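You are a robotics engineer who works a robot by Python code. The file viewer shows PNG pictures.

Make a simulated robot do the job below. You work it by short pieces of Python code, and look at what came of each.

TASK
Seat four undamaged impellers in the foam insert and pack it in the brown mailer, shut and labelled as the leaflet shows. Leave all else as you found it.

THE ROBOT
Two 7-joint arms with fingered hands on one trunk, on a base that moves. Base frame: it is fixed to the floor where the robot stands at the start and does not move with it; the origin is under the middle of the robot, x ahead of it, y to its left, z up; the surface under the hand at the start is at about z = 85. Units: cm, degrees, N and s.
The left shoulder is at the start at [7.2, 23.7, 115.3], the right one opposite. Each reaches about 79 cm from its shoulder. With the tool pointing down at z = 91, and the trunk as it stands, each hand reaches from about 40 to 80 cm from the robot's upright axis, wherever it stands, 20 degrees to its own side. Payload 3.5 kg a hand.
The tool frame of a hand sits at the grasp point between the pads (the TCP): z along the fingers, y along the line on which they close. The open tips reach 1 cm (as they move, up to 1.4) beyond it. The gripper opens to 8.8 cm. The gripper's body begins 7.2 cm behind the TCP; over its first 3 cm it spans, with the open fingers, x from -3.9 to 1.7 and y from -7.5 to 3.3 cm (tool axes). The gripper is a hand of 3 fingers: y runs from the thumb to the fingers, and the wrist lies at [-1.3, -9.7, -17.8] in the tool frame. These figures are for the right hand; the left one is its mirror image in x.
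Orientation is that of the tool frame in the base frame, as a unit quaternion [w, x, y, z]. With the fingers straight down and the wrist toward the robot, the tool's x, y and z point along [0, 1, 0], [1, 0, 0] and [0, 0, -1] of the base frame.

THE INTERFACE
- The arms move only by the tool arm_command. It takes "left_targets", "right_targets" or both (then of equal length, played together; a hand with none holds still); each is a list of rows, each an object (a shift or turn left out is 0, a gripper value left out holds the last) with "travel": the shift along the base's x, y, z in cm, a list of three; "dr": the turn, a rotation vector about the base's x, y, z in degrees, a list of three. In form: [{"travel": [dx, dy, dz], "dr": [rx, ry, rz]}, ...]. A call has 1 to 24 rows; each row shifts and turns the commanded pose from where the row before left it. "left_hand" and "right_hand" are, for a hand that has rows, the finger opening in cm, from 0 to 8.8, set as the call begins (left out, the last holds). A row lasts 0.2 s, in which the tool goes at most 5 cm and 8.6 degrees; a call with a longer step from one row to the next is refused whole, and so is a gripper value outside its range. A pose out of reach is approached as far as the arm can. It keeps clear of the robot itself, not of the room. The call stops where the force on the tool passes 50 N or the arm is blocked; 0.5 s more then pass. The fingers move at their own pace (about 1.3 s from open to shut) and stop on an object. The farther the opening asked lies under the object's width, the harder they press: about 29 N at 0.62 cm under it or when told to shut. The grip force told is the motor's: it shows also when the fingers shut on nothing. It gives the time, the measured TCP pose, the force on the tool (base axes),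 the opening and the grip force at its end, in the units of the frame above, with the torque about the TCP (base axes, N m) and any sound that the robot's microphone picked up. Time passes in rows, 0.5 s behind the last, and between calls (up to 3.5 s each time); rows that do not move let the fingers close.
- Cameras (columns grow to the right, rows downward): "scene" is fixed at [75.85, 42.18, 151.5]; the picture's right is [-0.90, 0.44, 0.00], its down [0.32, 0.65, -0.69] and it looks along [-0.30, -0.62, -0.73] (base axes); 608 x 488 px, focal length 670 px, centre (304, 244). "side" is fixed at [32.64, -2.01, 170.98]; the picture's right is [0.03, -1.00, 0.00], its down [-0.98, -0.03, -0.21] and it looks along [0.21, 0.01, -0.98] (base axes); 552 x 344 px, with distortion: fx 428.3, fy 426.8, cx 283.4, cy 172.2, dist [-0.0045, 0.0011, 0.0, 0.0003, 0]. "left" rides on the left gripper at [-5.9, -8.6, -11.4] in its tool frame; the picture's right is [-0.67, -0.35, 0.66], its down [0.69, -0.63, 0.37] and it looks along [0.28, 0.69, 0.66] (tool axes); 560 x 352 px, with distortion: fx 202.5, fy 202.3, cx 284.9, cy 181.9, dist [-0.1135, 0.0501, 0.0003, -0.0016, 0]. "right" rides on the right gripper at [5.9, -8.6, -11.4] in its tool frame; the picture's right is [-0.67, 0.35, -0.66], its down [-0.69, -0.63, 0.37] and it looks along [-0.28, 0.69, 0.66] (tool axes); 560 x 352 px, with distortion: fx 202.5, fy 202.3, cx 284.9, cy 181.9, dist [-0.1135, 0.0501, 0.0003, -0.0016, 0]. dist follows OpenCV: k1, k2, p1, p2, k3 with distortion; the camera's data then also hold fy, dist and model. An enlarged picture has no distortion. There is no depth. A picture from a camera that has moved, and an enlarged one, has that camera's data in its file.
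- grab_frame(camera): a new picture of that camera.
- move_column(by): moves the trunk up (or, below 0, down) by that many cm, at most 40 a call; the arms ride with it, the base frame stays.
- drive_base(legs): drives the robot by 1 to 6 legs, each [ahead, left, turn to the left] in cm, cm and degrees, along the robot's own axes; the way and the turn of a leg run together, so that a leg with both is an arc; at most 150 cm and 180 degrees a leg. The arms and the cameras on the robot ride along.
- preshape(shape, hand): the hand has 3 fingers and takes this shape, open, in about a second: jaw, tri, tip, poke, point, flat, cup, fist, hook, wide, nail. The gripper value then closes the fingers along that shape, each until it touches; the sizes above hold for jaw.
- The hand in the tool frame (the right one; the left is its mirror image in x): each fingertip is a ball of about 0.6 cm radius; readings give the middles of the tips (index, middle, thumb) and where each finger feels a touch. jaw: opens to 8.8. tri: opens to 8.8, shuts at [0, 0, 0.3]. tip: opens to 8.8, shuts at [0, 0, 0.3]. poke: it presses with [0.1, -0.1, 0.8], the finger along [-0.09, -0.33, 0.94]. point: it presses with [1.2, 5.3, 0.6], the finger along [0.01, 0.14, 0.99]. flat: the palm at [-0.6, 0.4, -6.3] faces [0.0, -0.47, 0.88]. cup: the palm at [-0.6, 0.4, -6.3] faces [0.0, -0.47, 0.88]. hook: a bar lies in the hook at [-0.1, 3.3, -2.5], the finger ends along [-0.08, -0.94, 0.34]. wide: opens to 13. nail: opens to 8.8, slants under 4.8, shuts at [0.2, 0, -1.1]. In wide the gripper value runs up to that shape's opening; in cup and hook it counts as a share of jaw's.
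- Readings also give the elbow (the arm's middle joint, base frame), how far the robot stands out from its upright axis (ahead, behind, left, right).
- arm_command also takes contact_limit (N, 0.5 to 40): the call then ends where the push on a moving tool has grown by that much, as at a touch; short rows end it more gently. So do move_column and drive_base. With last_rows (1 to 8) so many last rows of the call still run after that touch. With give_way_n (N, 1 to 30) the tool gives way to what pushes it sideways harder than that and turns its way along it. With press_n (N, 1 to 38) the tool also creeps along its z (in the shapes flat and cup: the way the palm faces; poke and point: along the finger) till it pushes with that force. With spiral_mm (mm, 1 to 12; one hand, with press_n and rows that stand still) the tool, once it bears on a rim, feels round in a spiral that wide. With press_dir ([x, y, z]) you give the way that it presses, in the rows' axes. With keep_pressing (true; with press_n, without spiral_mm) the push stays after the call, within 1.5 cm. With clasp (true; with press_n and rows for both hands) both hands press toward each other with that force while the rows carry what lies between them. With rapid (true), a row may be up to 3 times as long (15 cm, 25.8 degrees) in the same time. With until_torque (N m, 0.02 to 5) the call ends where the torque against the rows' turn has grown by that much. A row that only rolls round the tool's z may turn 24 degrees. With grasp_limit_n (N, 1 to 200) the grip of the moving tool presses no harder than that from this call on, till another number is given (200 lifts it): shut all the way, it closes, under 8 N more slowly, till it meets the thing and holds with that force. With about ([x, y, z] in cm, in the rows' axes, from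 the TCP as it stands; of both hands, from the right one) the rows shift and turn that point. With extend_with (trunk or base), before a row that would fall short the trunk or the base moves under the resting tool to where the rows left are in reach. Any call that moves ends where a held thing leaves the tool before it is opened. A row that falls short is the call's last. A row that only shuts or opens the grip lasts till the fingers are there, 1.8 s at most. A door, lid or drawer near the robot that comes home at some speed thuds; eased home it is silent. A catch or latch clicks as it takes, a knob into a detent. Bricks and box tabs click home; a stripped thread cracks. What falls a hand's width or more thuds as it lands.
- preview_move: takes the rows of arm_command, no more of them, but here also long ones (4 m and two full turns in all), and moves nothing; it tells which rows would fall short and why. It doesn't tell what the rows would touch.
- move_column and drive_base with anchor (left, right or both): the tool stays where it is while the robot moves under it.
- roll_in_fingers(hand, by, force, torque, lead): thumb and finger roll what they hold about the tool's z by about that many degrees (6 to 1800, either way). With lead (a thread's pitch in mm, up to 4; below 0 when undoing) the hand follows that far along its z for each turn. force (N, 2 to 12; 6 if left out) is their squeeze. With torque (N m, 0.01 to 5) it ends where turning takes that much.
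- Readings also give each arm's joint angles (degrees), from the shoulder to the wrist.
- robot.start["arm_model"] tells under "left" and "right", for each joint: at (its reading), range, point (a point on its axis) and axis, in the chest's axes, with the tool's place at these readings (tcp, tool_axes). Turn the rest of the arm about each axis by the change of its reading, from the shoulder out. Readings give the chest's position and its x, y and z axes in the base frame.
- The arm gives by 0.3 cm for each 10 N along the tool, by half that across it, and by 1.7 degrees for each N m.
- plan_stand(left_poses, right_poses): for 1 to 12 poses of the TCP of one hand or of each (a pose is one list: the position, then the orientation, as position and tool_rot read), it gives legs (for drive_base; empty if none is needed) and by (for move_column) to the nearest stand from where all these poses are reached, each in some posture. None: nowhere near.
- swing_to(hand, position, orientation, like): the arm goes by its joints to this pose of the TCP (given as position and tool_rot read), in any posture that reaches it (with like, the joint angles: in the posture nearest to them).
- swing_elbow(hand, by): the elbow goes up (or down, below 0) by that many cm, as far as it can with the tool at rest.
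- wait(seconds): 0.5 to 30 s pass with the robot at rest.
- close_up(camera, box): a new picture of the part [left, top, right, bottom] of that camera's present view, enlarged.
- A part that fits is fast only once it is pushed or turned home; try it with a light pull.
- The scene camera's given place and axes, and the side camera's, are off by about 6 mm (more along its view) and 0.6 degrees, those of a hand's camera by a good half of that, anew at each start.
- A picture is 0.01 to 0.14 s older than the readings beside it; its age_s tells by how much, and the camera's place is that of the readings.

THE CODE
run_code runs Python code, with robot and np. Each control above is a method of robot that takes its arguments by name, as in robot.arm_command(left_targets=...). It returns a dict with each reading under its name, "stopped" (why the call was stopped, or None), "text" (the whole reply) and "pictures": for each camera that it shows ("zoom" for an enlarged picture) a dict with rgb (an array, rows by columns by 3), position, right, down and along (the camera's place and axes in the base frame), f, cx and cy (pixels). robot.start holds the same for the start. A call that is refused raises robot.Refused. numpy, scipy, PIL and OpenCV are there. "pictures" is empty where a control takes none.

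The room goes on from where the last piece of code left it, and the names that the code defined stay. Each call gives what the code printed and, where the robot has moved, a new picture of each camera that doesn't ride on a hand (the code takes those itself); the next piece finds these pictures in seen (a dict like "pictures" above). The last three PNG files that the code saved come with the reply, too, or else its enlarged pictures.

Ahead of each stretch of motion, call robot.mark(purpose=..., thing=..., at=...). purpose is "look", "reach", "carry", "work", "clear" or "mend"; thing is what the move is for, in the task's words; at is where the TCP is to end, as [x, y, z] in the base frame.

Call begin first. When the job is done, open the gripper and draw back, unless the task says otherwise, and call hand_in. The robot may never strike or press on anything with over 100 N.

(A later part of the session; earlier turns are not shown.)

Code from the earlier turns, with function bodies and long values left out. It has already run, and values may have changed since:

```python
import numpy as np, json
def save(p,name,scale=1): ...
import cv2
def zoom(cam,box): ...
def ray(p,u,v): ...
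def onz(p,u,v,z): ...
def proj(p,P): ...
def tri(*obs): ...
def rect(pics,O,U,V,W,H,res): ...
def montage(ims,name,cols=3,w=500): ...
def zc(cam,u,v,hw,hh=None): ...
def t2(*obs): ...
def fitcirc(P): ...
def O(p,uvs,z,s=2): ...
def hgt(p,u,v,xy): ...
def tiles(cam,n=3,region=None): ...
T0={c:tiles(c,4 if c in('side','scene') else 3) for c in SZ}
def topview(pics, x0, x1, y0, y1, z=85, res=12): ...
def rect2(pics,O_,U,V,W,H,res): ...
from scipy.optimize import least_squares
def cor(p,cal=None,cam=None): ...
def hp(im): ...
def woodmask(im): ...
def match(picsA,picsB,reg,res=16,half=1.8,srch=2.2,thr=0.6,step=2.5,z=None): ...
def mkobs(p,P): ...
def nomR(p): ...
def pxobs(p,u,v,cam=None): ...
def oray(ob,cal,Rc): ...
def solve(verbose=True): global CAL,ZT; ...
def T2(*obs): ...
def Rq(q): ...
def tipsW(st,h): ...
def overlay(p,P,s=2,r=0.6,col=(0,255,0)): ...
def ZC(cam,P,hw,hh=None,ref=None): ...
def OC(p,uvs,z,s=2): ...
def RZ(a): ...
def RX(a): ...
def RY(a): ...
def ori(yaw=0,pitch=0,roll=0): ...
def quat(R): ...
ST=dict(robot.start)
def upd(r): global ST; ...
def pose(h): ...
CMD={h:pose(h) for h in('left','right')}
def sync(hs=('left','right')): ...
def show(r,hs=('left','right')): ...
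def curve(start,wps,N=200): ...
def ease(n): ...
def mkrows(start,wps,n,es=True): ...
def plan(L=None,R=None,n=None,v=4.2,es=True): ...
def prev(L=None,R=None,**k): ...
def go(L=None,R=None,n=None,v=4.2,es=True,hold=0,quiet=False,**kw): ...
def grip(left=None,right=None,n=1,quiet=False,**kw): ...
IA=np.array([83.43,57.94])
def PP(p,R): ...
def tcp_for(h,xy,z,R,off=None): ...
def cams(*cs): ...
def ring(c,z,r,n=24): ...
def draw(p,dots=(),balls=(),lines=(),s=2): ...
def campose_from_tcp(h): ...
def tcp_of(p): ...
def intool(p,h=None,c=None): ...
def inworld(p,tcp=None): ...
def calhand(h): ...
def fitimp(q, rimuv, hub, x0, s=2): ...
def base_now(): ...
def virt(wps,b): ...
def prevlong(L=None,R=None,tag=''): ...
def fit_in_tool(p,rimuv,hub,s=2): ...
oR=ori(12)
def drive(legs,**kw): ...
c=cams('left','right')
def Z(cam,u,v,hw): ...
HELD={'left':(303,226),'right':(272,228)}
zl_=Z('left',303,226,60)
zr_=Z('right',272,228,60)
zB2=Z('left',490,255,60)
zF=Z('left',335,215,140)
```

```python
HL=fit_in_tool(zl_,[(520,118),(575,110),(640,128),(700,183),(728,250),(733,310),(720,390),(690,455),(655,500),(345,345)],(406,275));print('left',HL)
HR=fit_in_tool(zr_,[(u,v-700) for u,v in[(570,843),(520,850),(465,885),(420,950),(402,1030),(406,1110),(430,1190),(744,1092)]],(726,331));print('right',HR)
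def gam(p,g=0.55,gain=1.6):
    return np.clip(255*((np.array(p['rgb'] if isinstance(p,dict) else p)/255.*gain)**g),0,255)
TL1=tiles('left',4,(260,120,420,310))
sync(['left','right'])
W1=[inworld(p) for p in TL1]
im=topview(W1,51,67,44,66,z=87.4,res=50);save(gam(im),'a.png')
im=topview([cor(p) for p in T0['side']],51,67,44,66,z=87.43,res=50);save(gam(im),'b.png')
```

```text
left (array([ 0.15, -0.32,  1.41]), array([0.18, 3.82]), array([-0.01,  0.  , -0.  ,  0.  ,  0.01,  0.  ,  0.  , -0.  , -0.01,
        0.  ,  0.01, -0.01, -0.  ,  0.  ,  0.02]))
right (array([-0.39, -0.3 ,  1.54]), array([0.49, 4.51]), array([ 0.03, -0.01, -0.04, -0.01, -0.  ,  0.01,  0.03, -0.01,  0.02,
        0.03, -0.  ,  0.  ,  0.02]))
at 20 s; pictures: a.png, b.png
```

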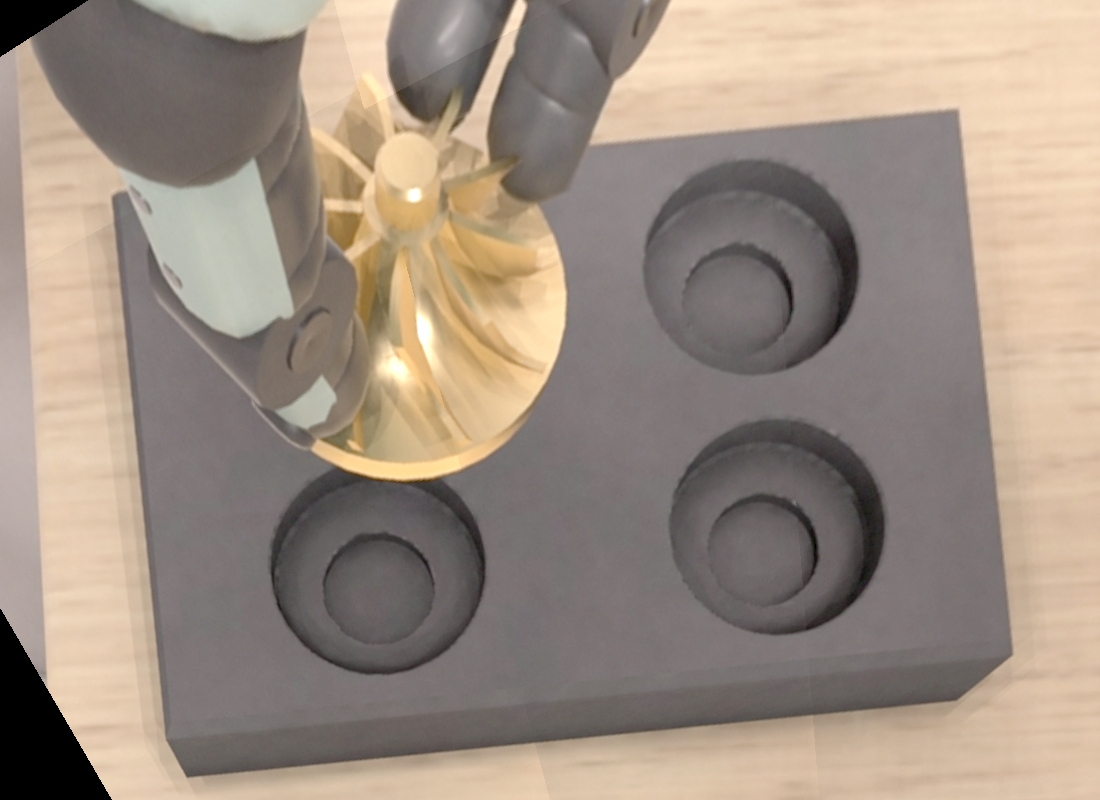

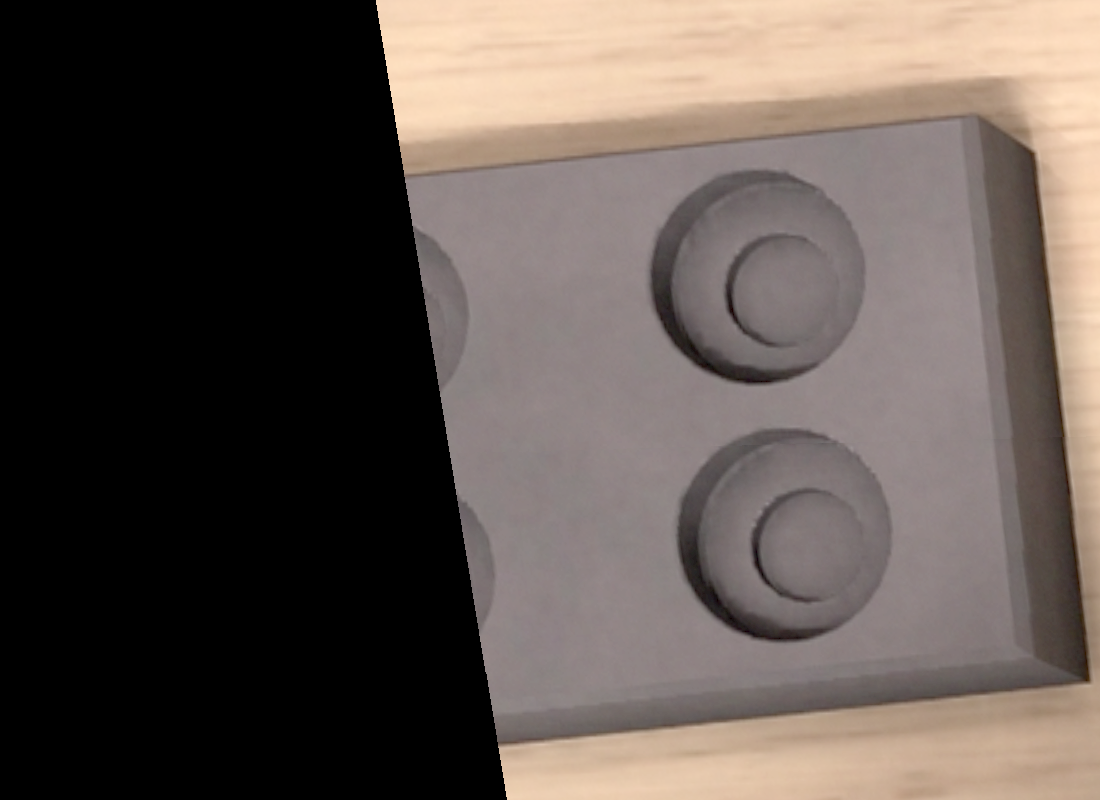

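```python
PK={'NL':np.array([55.52,58.44]),'NR':np.array([56.38,50.52]),'FR':np.array([61.54,51.02])};PK['FL']=PK['NL']+PK['FR']-PK['NR']
ZF=87.55
oL=CMD['left'][1]
pL=tcp_for('left',PK['NL'],ZF+1.45+1.0,oL,np.array([0.17,-0.3,0]))
robot.mark(purpose='carry',thing='impeller into the foam insert',at=[float(pL[0]),float(pL[1]),88.3])
r=go(L=[(pL+[-0.1,0,2.5],oL),(pL,oL)],n=5)
def seatview(h,pk,held,name='a.png'):
    p=Z(h,*HELD[h],75);q=inworld(p);P,R=CMD[h]
    im=dict(q);im['rgb']=gam(p,0.6,1.3)
    save(draw(im,np.vstack([ring(pk,ZF,2.125,36),ring(P+R.apply(held),(P+R.apply(held))[2]+0.32,2.01,36)])),name);return p
zl_=seatview('left',PK['NL'],[0.17,-0.3,1.45])
```

```text
t 21.3 stopped: None
  left [55.53 58.37 89.81] err [-0.14  0.24 -0.19] [-0.05  0.1  -0.  ] F [-0.5, -1.2, -0.5] T [-0.01, 0.0, 0.01] open 2.23 grip 7.8
    left_fingertips: [[-0.46, 1.48, 0.35], [0.93, 1.5, 0.3], [0.03, -2.09, 0.23]]
    left_touch: [[-0.51, 1.26, 0.45], [0.66, 1.12, 0.24], [-0.04, -1.71, 0.24]]
    left_joint angles: [54.8, 73.5, -55.0, 127.2, 70.3, -67.1, 64.3]
    left_elbow: [36.98, 91.64, 110.85]
    left joints allow a turn about the tool's z of: [280.0, -70.0]
    robot x, y, heading: [6.96, 46.11, -7.8]
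    chest position: [9.11, 45.52, 114.56]
at 21 s; pictures: scene, side, a.png
```

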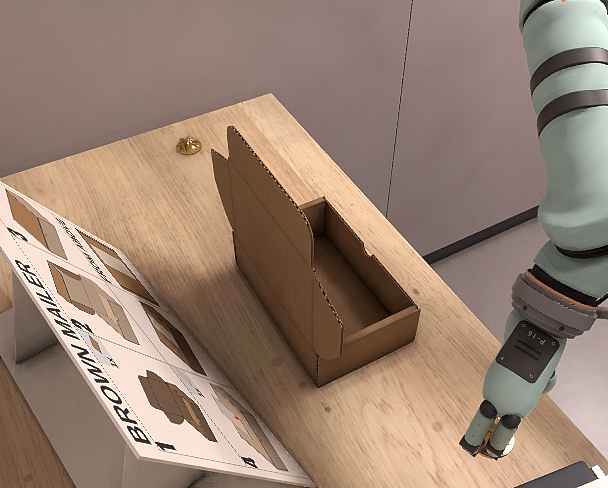

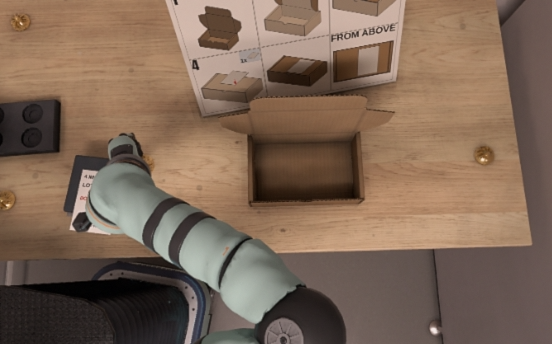

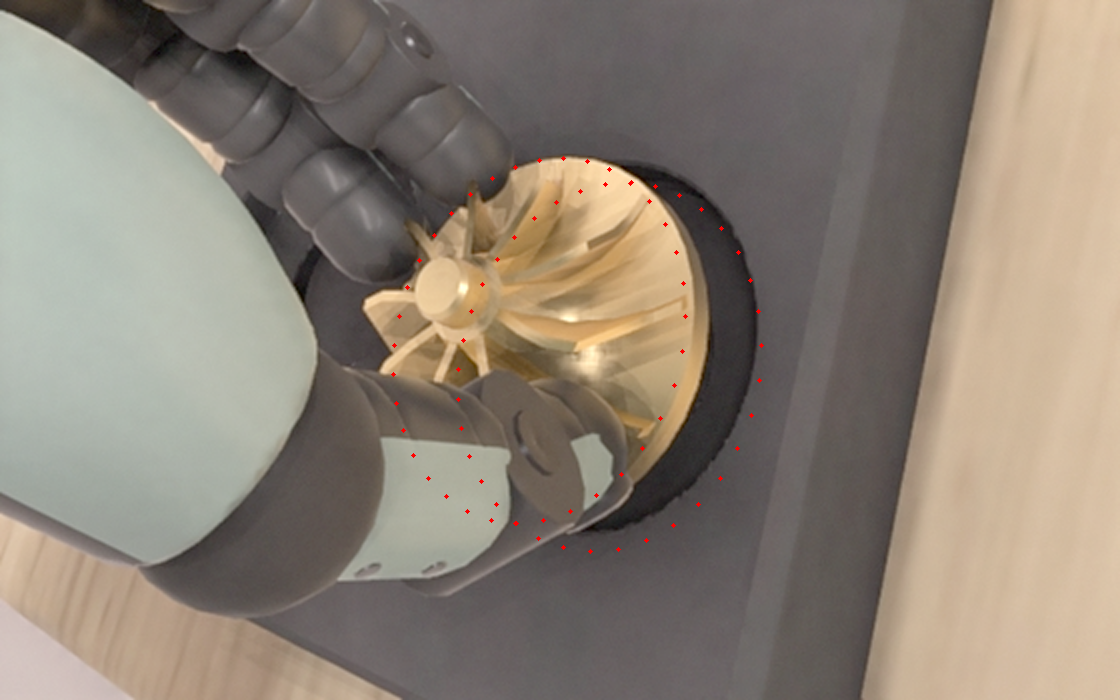

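```python
def fitpocket(p,uv,x0,s=2,zs=0.12):
    q=inworld(p)
    def f(x): return [(np.linalg.norm(onz(q,u/s,v/s,x[2])[:2]-x[:2])-2.125)/0.015 for u,v in uv]+[(x[2]-x0[2])/zs]
    so=least_squares(f,x0);return so.x,np.round(so.fun[:-1]*.015,2)
x,e=fitpocket(zl_,[(620,160),(660,172),(705,205),(740,255),(757,315),(752,380),(728,440),(690,492),(645,521),(600,531)],[*PK['NL'],ZF+0.1]);print(x,e)
H=fit_in_tool(zl_,[(520,165),(565,157),(620,175),(665,215),(688,270),(692,330),(680,390),(650,445),(628,470),(385,348)],(438,288));print(H)
P,R=CMD['left'];print(P+R.apply(H[0]))
```

```text
[55.49 58.29 87.8 ] [ 0.06 -0.01 -0.06 -0.03  0.02  0.03  0.01  0.03  0.   -0.04]
(array([ 0.18, -0.3 ,  1.42]), array([-1.01,  4.43]), array([-0.01,  0.02, -0.02,  0.  , -0.  , -0.  ,  0.01,  0.  , -0.01,
        0.  , -0.  ,  0.  ,  0.  , -0.01,  0.02]))
[55.53 58.44 88.58]
at 21 s; pictures: none, as the robot has not moved
```

```python
TL2=tiles('left',3,(240,60,440,352))
im=topview([inworld(p) for p in TL2],51,67,44,66,z=87.7,res=50)
im=gam(im).astype(np.uint8).copy()
for k,c in PK.items():
    for a in np.arange(36)*np.pi/18: cv2.circle(im,(int(round((66-c[1]+2.125*np.cos(a))*50)),int(round((67-c[0]+2.125*np.sin(a))*50))),1,(255,0,0),-1)
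save(im,'a.png',1.4)
```

```text
at 21 s; pictures: a.png
```

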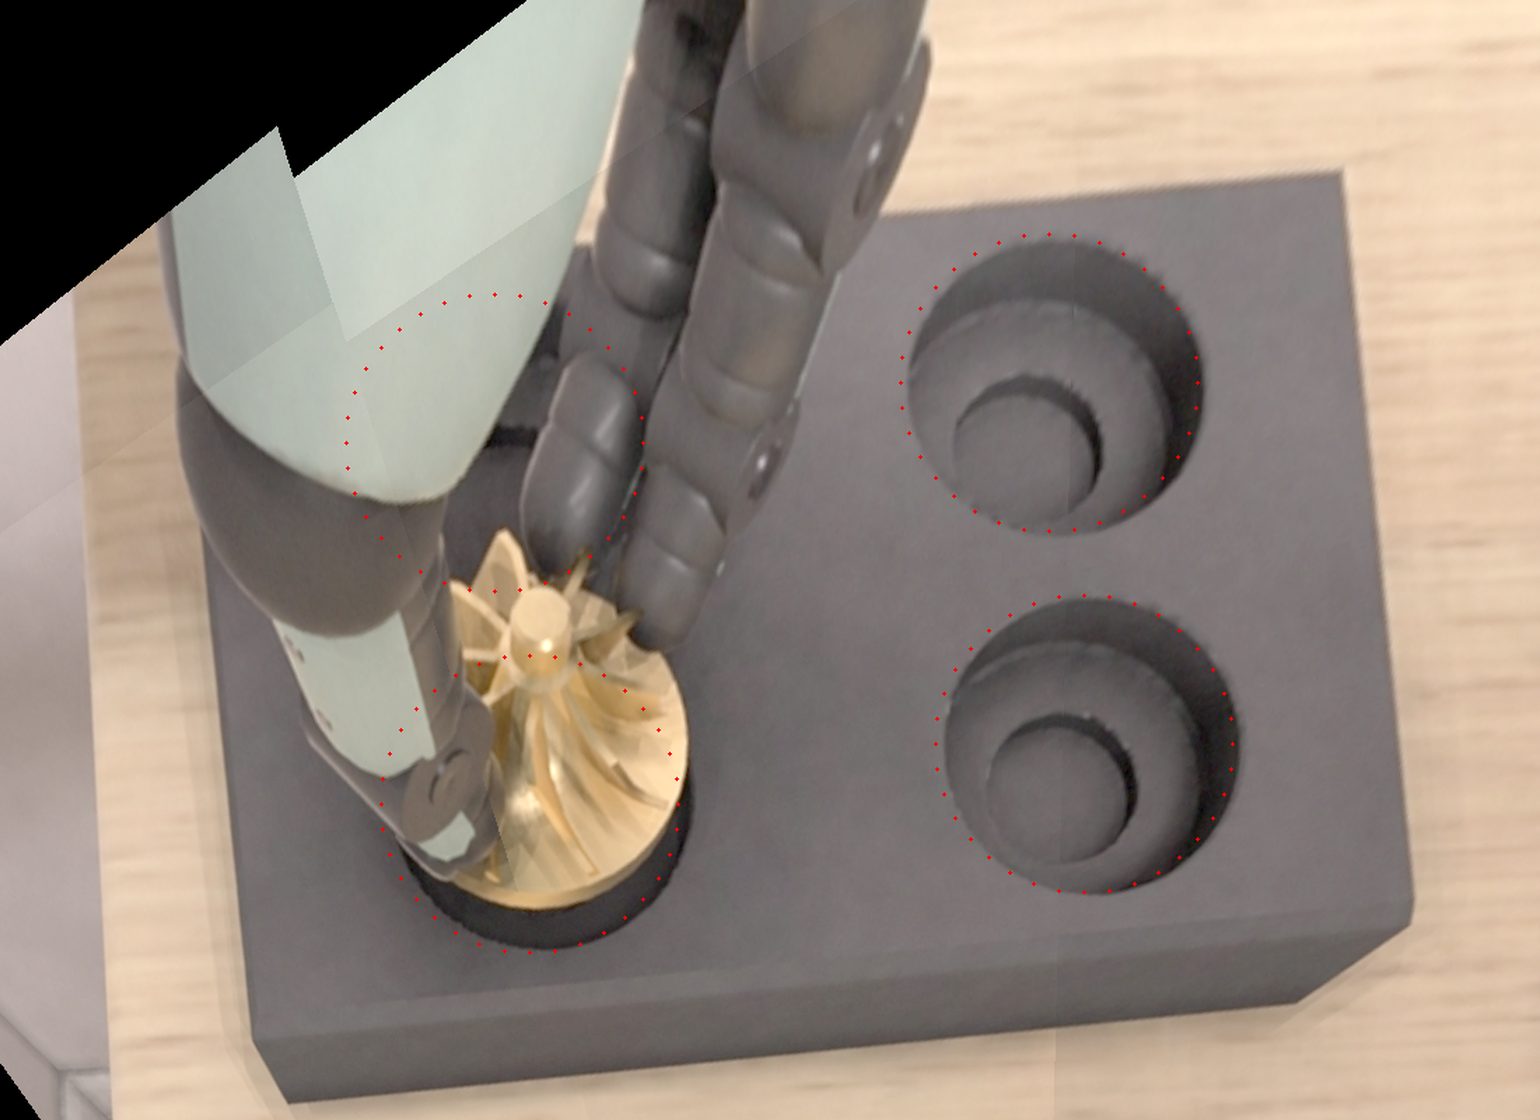

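```python
def rows_rel(h,steps,**kw):
    rows=[{'travel':[float(x) for x in s]} for s in steps]
    r=upd(robot.arm_command(**{h+'_targets':rows},**kw))
    CMD[h]=(CMD[h][0]+np.sum(steps,0),CMD[h][1]);show(r,[h])
    if r['stopped'] or 'press_n' in kw: sync([h])
    return r
r=rows_rel('left',[[.08,-.12,-.35],[.05,-.08,-.35],[0,0,-.3],[0,0,-.25],[0,0,-.2],[0,0,-.15],[0,0,-.15]],contact_limit=2.5)
zl_=seatview('left',[55.68,58.23],[0.17,-0.3,1.45])
```

```text
t 23.4 stopped: stopped in row 7 (left hand): the force on the tool changed by as much as was asked; the commanded pose now lies on the row's line, as far along as the tool got
  left [55.68 57.98 88.31] err [-0.12  0.05  0.06] [-0.05  0.1  -0.  ] F [1.3, 0.6, -0.3] T [-0.02, 0.01, 0.0] open 2.02 grip 8.2
    left_fingertips: [[-0.46, 1.48, 0.35], [0.93, 1.5, 0.3], [0.05, -2.09, 0.38]]
    left_touch: [[-0.38, 1.14, 0.43], [0.65, 1.02, 0.3], [-0.06, -1.8, 0.26]]
    left_joint angles: [53.3, 71.7, -55.7, 125.7, 67.5, -66.2, 64.0]
    left_elbow: [37.11, 90.74, 109.32]
    left joints allow a turn about the tool's z of: [280.0, -70.0]
    robot x, y, heading: [6.97, 46.11, -7.9]
    chest position: [9.1, 45.51, 114.56]
    stopped in row 7 (left hand): the force on the tool changed by as much as was asked; the commanded pose now lies on the row's line, as far along as the tool got
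at 23 s; pictures: scene, side, a.png
```

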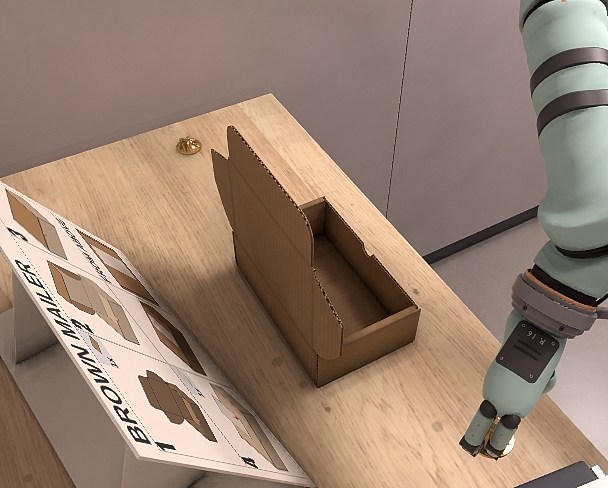

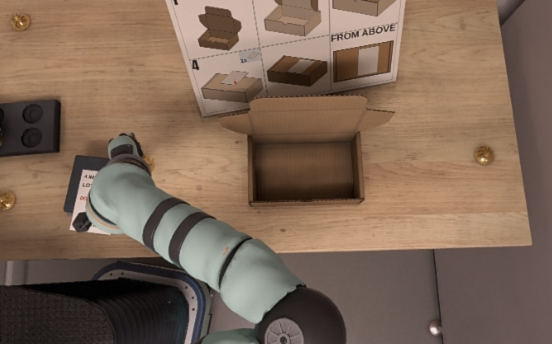

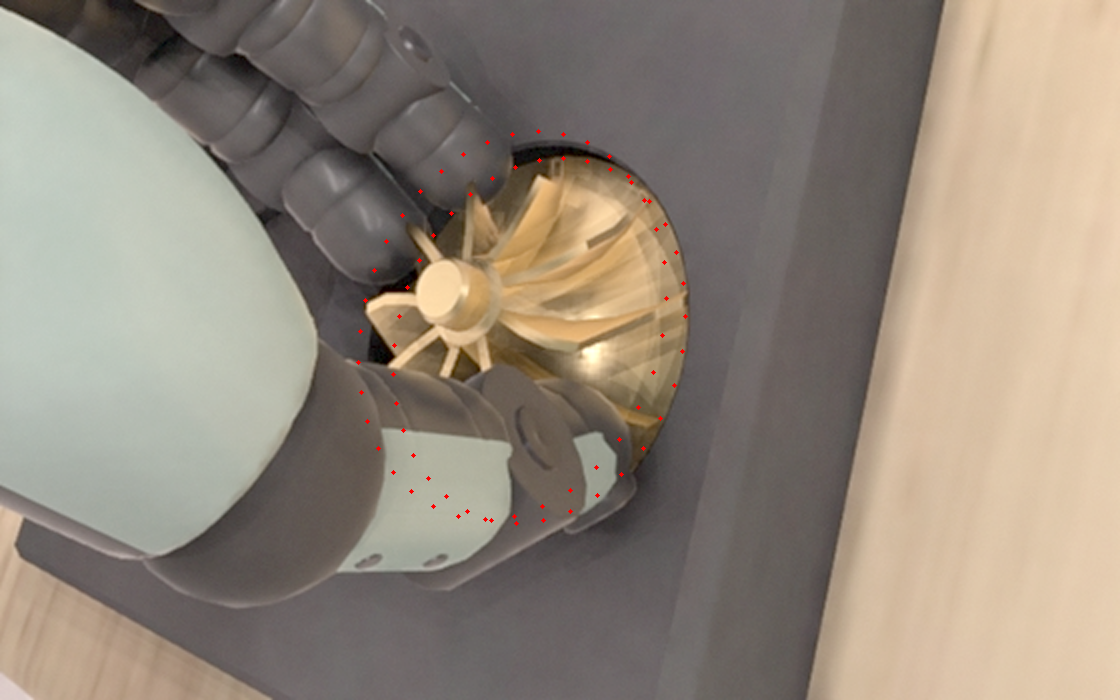

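```python
robot.mark(purpose='clear',thing='seated impeller',at=[56.0,58.3,93.0])
r=grip(left=4.2,quiet=True)
oL2=ori(-8);pA=tcp_for('left',IA,90.0,oL2,np.array([0.2,-0.15,0]))
oR=ori(35);pR=tcp_for('right',[56.36,50.42],87.45+1.55+1.0,oR,np.array([-0.37,-0.3,0]))
pL=CMD['left'][0]
Lw=[(pL+[0,0,3.5],CMD['left'][1]),([62,59,94.5],ori(-28)),([78,58.3,93.5],ori(-10)),(pA,oL2)]
Rw=[([50,31,98.5],ori(25)),([54.5,46,96],ori(33)),(pR+[0,-0.2,2.5],oR),(pR,oR)]
prev(Lw,Rw)
robot.mark(purpose='carry',thing='second impeller into the foam insert',at=[float(pR[0]),float(pR[1]),88.3])
r=go(Lw,Rw,left_hand=5.0)
zr_=seatview('right',[56.36,50.42],[-0.37,-0.3,1.55])
def foamtop(h,z,name,reg):
    T=tiles(h,3,reg)
    im=gam(topview([inworld(p) for p in T],51,67,44,66,z=z,res=70)).astype(np.uint8).copy()
    for k,c in PK.items():
        for a in np.arange(36)*np.pi/18: cv2.circle(im,(int(round((66-c[1]+2.125*np.cos(a))*70)),int(round((67-c[0]+2.125*np.sin(a))*70))),2,(255,0,0),-1)
    save(im,name);return T
TR=foamtop('right',87.45,'b.png',(120,60,340,352))
zl_=Z('left',310,230,70);save(zl_,'c.png',2)
```

```text
11 rows: every row is in reach
left fingertips at the last pose, as now bent (base frame): [[86.5, 56.9, 89.7], [86.4, 58.3, 89.7], [80.9, 58.2, 89.8]]
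right fingertips at the last pose, as now bent (base frame): [[57.1, 52.4, 89.7], [58.2, 51.3, 89.7], [54.7, 50.1, 89.8]]
t 28.3 stopped: None
  left [83.57 57.91 90.08] err [0.02 0.19 0.08] [-0.09 -0.08  0.13] F [-0.6, -1.2, -0.8] T [0.0, 0.01, -0.02] open 4.93 grip 0.1
  right [56.15 51.04 90.08] err [-0.24  0.14  0.08] [ 0.11  0.2  -0.13] F [-0.1, -0.6, -1.9] T [0.02, 0.01, 0.02] open 2.12 grip 9.2
    left_fingertips: [[-0.47, 3.01, 0.32], [0.96, 3.02, 0.28], [0.01, -3.21, 0.26]]
    left_joint angles: [79.0, 35.7, -56.3, 44.0, 75.1, -63.9, 44.4]
    left_elbow: [47.64, 72.06, 109.74]
    right_fingertips: [[0.69, 1.36, 0.32], [-0.83, 1.63, 0.31], [0.09, -1.82, 0.19]]
    right_touch: [[0.28, 1.08, 0.26], [-0.81, 1.35, 0.23], [-0.02, -1.35, 0.2]]
    right_joint angles: [103.6, 24.3, -95.7, 94.6, -135.7, 54.1, -126.9]
    right_elbow: [41.71, 18.65, 118.62]
    left joints allow a turn about the tool's z of: [20.0, -40.0]
    right joints allow a turn about the tool's z of: [90.0, -20.0]
    robot x, y, heading: [6.97, 46.11, -7.9]
    chest position: [9.28, 45.58, 114.74]
at 28 s; pictures: scene, side, a.png, b.png, c.png
```

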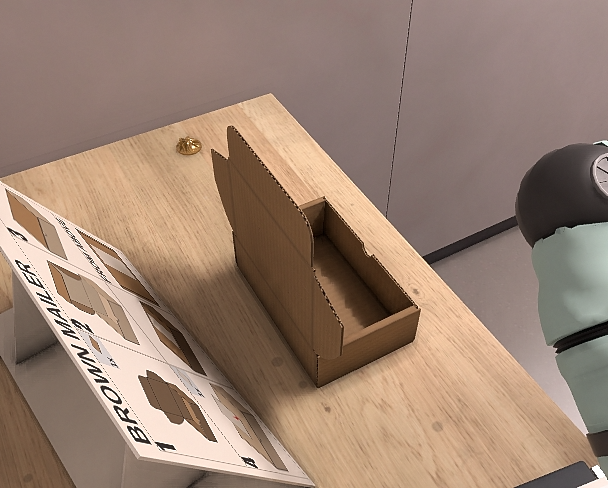

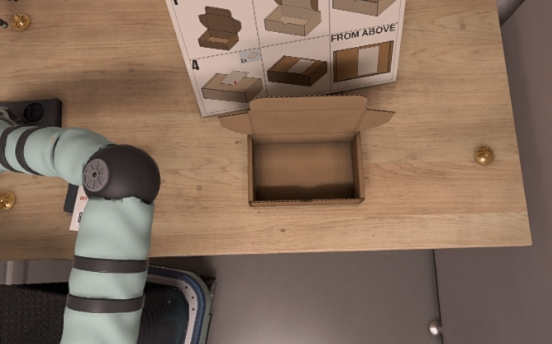

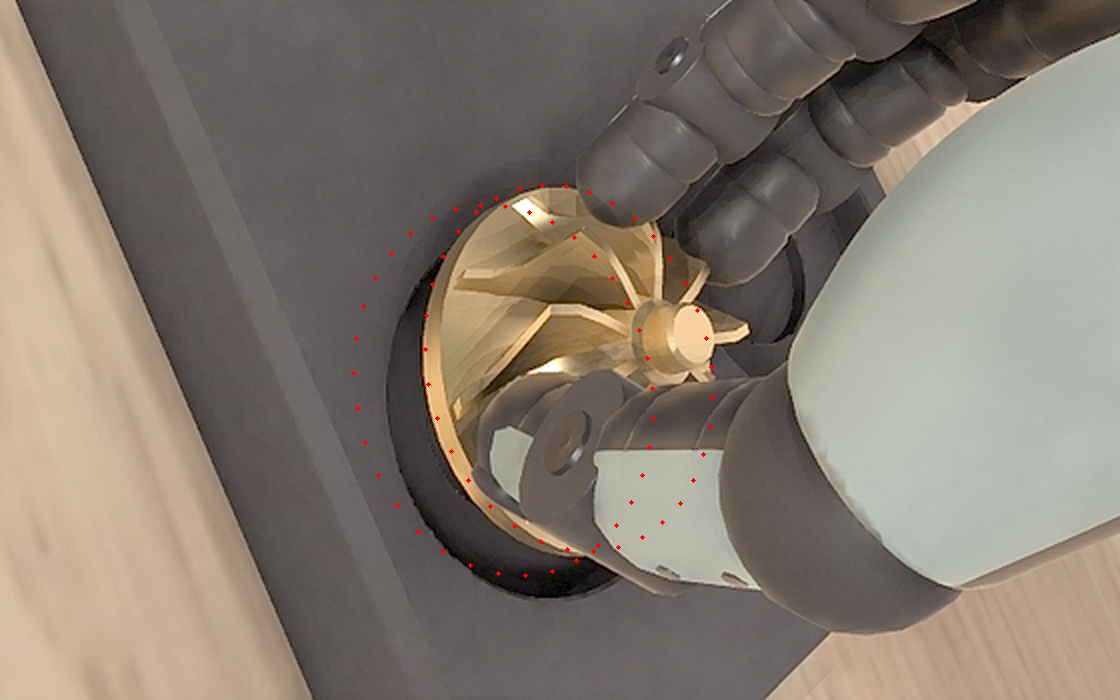

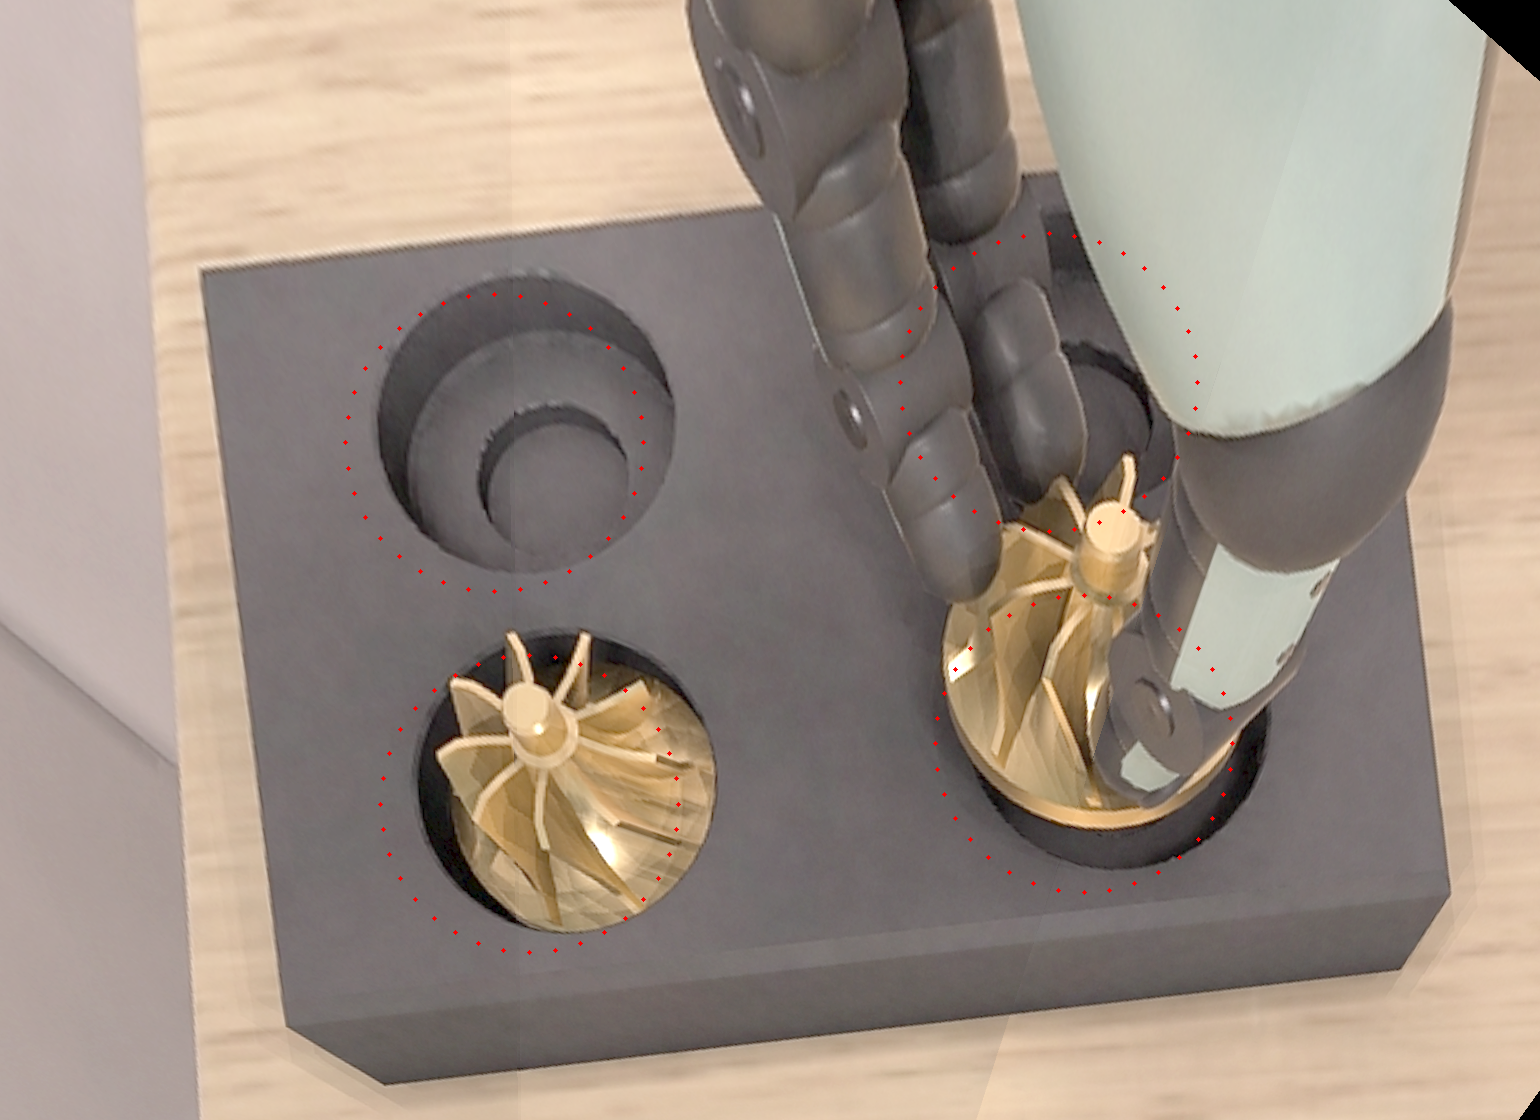

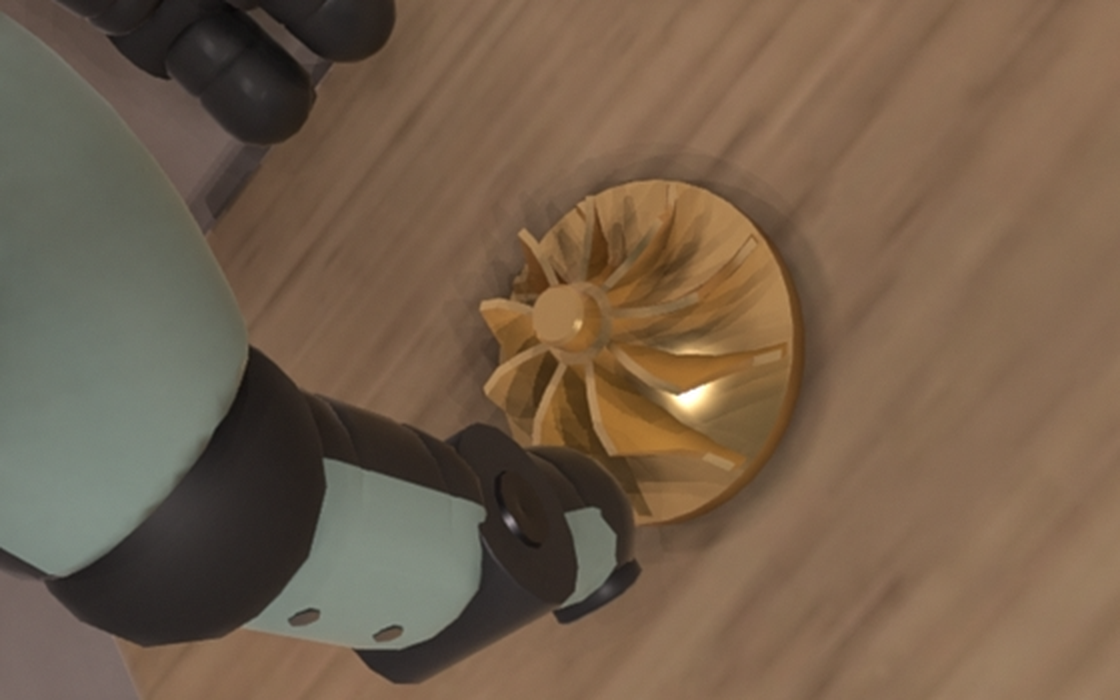

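```python
H=fit_in_tool(zr_,[(560,187),(520,193),(480,222),(452,275),(438,340),(443,400),(462,460),(480,490),(712,378)],(693,333));print(H)
P,R=CMD['right'];held=P+R.apply(H[0]);print(held)
print(fitpocket(zr_,[(438,260),(408,300),(390,355),(388,410),(405,480),(440,545),(490,585),(545,599),(590,594),(618,583)],[56.7,50,87.47],zs=0.05))
xa,e=fitimp(inworld(zl_),[(600,192),(660,180),(720,200),(770,255),(792,330),(785,400),(755,465),(710,508),(660,522),(500,360),(510,420)],(556,316),[*IA,85.1]);print(xa,e)
```

```text
(array([-0.42, -0.34,  1.47]), array([0.4 , 3.24]), array([-0.  ,  0.01,  0.  , -0.03, -0.01, -0.  ,  0.02,  0.01, -0.  ,
        0.02,  0.01, -0.  ,  0.  ,  0.02]))
[56.36 50.36 88.53]
(array([56.62, 50.02, 87.6 ]), array([ 0.02,  0.02,  0.01, -0.  , -0.02,  0.01, -0.  , -0.02,  0.01,
        0.05]))
[83.53 57.94 85.09] [ 0.03  0.02 -0.01 -0.03 -0.02 -0.01  0.03  0.04 -0.01 -0.   -0.03  0.
 -0.  ]
at 28 s; pictures: none, as the robot has not moved
```

```python
def rows2(Ls,Rs,**kw):
    n=max(len(Ls),len(Rs));a={}
    for h,s in(('left',Ls),('right',Rs)):
        s=list(s)+[[0,0,0]]*(n-len(s));a[h+'_targets']=[{'travel':[float(x) for x in k]} for k in s]
        CMD[h]=(CMD[h][0]+np.sum(s,0),CMD[h][1])
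    r=upd(robot.arm_command(**a,**kw));show(r);return r
pA=tcp_for('left',xa[:2],86.56,oL2,np.array([0.2,-0.2,0]));d=pA-CMD['left'][0];print(d)
r=rows2([d/4]*4,[[.2,-.22,-.3],[.13,-.14,-.3],[0,0,-.3],[0,0,-.25],[0,0,-.2],[0,0,-.15],[0,0,-.15],[0,0,-.12]],contact_limit=2.5)
zr_=seatview('right',[56.7,50.0],[-0.42,-0.34,1.5])
zl_=Z('left',303,226,70);save(zl_,'b.png',2)
```

```text
[ 0.15 -0.   -3.44]
t 30.4 stopped: stopped in row 5 (right hand): the force on the tool changed by as much as was asked; the commanded pose now lies on the row's line, as far along as the tool got
  left [83.85 57.99 86.91] err [0.15 0.27 0.35] [-0.09 -0.08  0.13] F [0.0, 0.5, -0.4] T [0.01, 0.01, 0.02] open 4.93 grip 0.0
  right [56.69 50.7  89.08] err [-0.03  0.16  0.85] [ 0.11  0.2  -0.13] F [-0.8, -0.5, 0.8] T [0.01, 0.0, 0.01] open 2.11 grip 9.6
    left_fingertips: [[-0.47, 3.01, 0.32], [0.96, 3.02, 0.28], [0.01, -3.21, 0.26]]
    left_joint angles: [77.5, 32.3, -56.4, 38.3, 73.2, -58.9, 40.7]
    left_elbow: [47.48, 70.96, 108.19]
    right_fingertips: [[0.49, 1.29, 0.34], [-0.83, 1.63, 0.31], [0.09, -1.82, 0.19]]
    right_touch: [[0.28, 1.14, 0.33], [-0.8, 1.42, 0.34], [0.01, -1.47, 0.22]]
    right_joint angles: [102.4, 24.0, -96.3, 93.2, -136.2, 52.9, -127.1]
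    right_elbow: [41.66, 18.6, 117.95]
    left joints allow a turn about the tool's z of: [20.0, -30.0]
    right joints allow a turn about the tool's z of: [100.0, -20.0]
    robot x, y, heading: [6.97, 46.11, -7.8]
    chest position: [9.28, 45.57, 114.74]
    stopped in row 5 (right hand): the force on the tool changed by as much as was asked; the commanded pose now lies on the row's line, as far along as the tool got
at 30 s; pictures: scene, side, a.png, b.png
```

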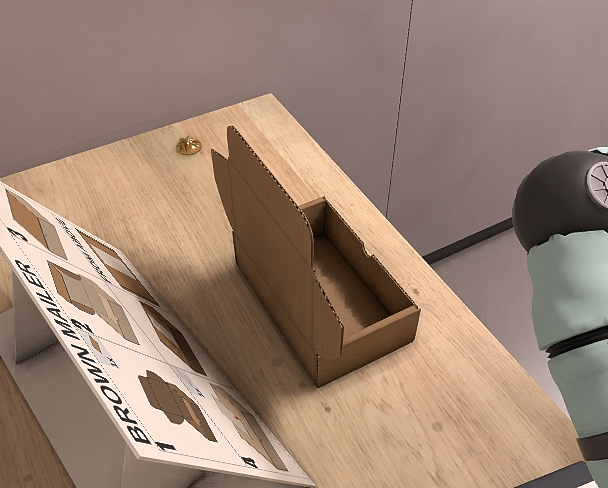

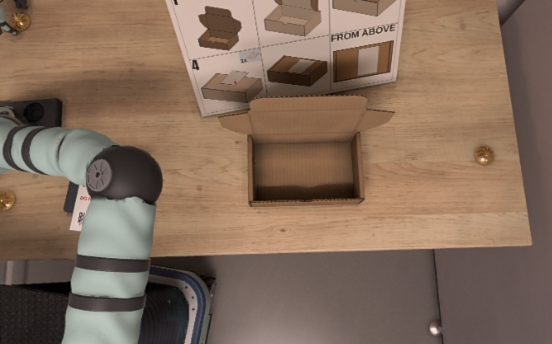

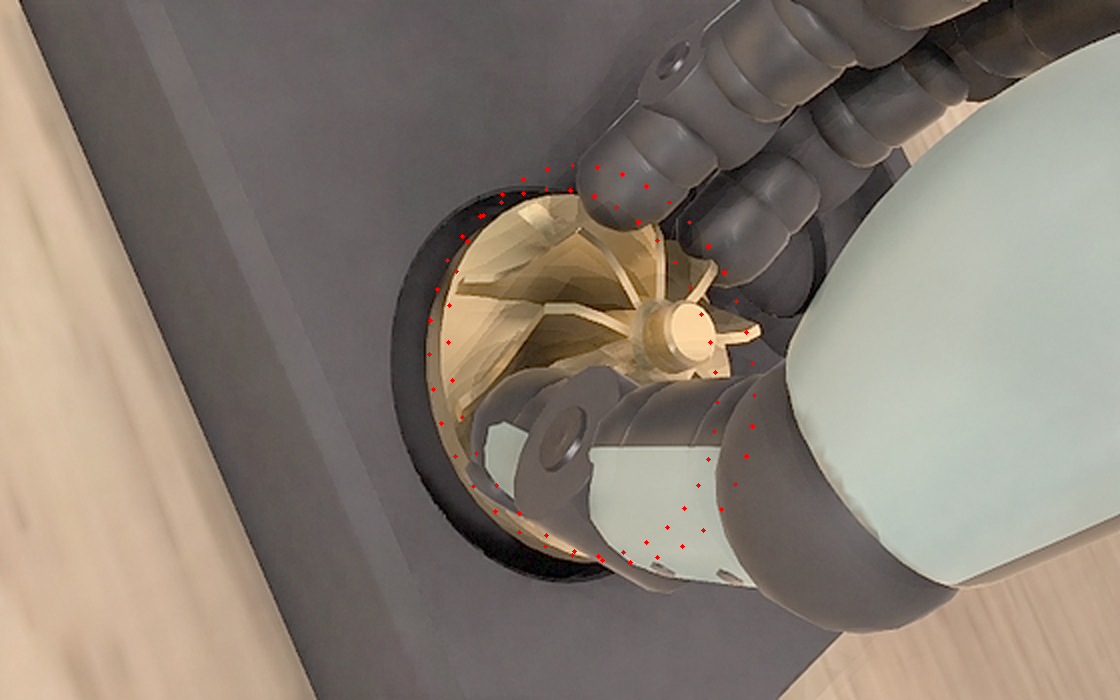

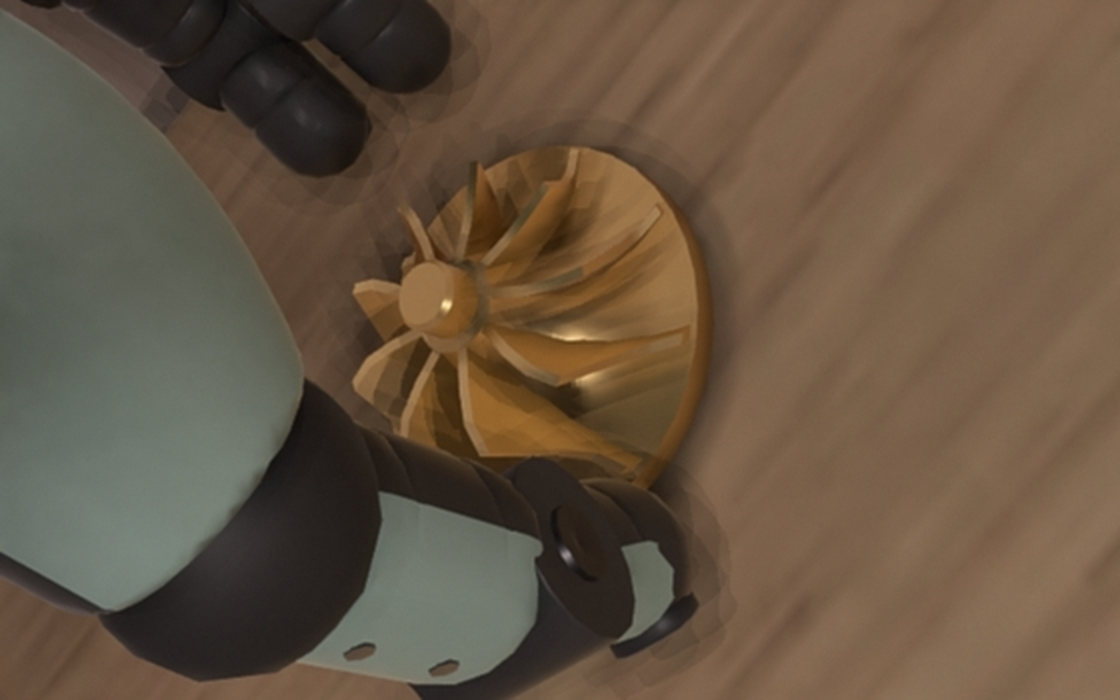

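```python
CMD['right']=(np.array([56.72,50.54,89.0]),CMD['right'][1]);CMD['left']=(np.array([83.70,57.72,86.8]),CMD['left'][1])
H=fit_in_tool(zr_,[(570,194),(525,198),(485,225),(455,275),(441,340),(444,400),(462,455),(730,365)],(695,330));print(H)
P,R=CMD['right'];held=P+R.apply(H[0]);print(held)
print(fitpocket(zr_,[(540,185),(490,193),(440,225),(405,280),(390,350),(400,430),(435,505),(490,560),(555,583),(600,578)],[56.7,50,held[2]],zs=0.15))
HA=fit_in_tool(zl_,[(490,165),(560,145),(610,155),(660,198),(690,255),(697,320),(685,400),(655,460),(638,478),(435,215)],(421,297));print(HA)
```

```text
(array([-0.52, -0.37,  1.35]), array([-0.03, -1.98]), array([-0.01,  0.02,  0.01, -0.02, -0.02,  0.01,  0.02,  0.  ,  0.01,
        0.01,  0.  , -0.  , -0.01]))
[56.72 49.9  87.65]
(array([56.32, 49.99, 87.82]), array([ 0.02, -0.01, -0.01, -0.01,  0.01,  0.  ,  0.  ,  0.01,  0.  ,
       -0.01]))
(array([ 0.23, -0.29,  1.55]), array([-0.62, -0.37]), array([ 0.  ,  0.  ,  0.  , -0.02,  0.01, -0.01,  0.01,  0.01, -0.01,
       -0.  , -0.  ,  0.  , -0.  , -0.  , -0.  ]))
at 30 s; pictures: none, as the robot has not moved
```

```python
r=rows2([[0,0,-.05],[0,0,-.05]],[[-.1,.03,.12],[-.15,.04,0],[0,0,-.2],[0,0,-.2],[0,0,-.15],[0,0,-.15],[0,0,-.12]],contact_limit=3)
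zr_=seatview('right',[56.45,50.0],[-0.5,-0.36,1.4])
```

```text
t 32.3 stopped: None
  left [83.84 57.85 86.68] err [ 0.14  0.13 -0.02] [-0.09 -0.08  0.13] F [1.4, 0.2, -0.2] T [0.0, 0.03, -0.01] open 4.93 grip 0.1
  right [56.42 50.8  88.35] err [-0.05  0.19  0.05] [ 0.11  0.2  -0.13] F [0.3, 0.2, 0.7] T [0.03, 0.01, 0.01] open 2.08 grip 8.9
    left_fingertips: [[-0.47, 3.01, 0.32], [0.96, 3.02, 0.28], [0.01, -3.21, 0.26]]
    left_joint angles: [77.5, 32.1, -56.4, 37.9, 73.2, -58.6, 40.5]
    left_elbow: [47.05, 70.82, 108.5]
    right_fingertips: [[0.49, 1.29, 0.34], [-0.9, 1.82, 0.25], [0.05, -1.85, 0.17]]
    right_touch: [[0.34, 1.06, 0.24], [-0.81, 1.41, 0.26], [-0.01, -1.5, 0.3]]
    right_joint angles: [101.7, 23.5, -96.6, 93.0, -137.2, 52.8, -126.4]
    right_elbow: [41.91, 18.77, 117.59]
    left joints allow a turn about the tool's z of: [20.0, -30.0]
    right joints allow a turn about the tool's z of: [100.0, -20.0]
    robot x, y, heading: [6.97, 46.11, -7.8]
    chest position: [9.27, 45.57, 114.74]
at 32 s; pictures: scene, side, a.png
```

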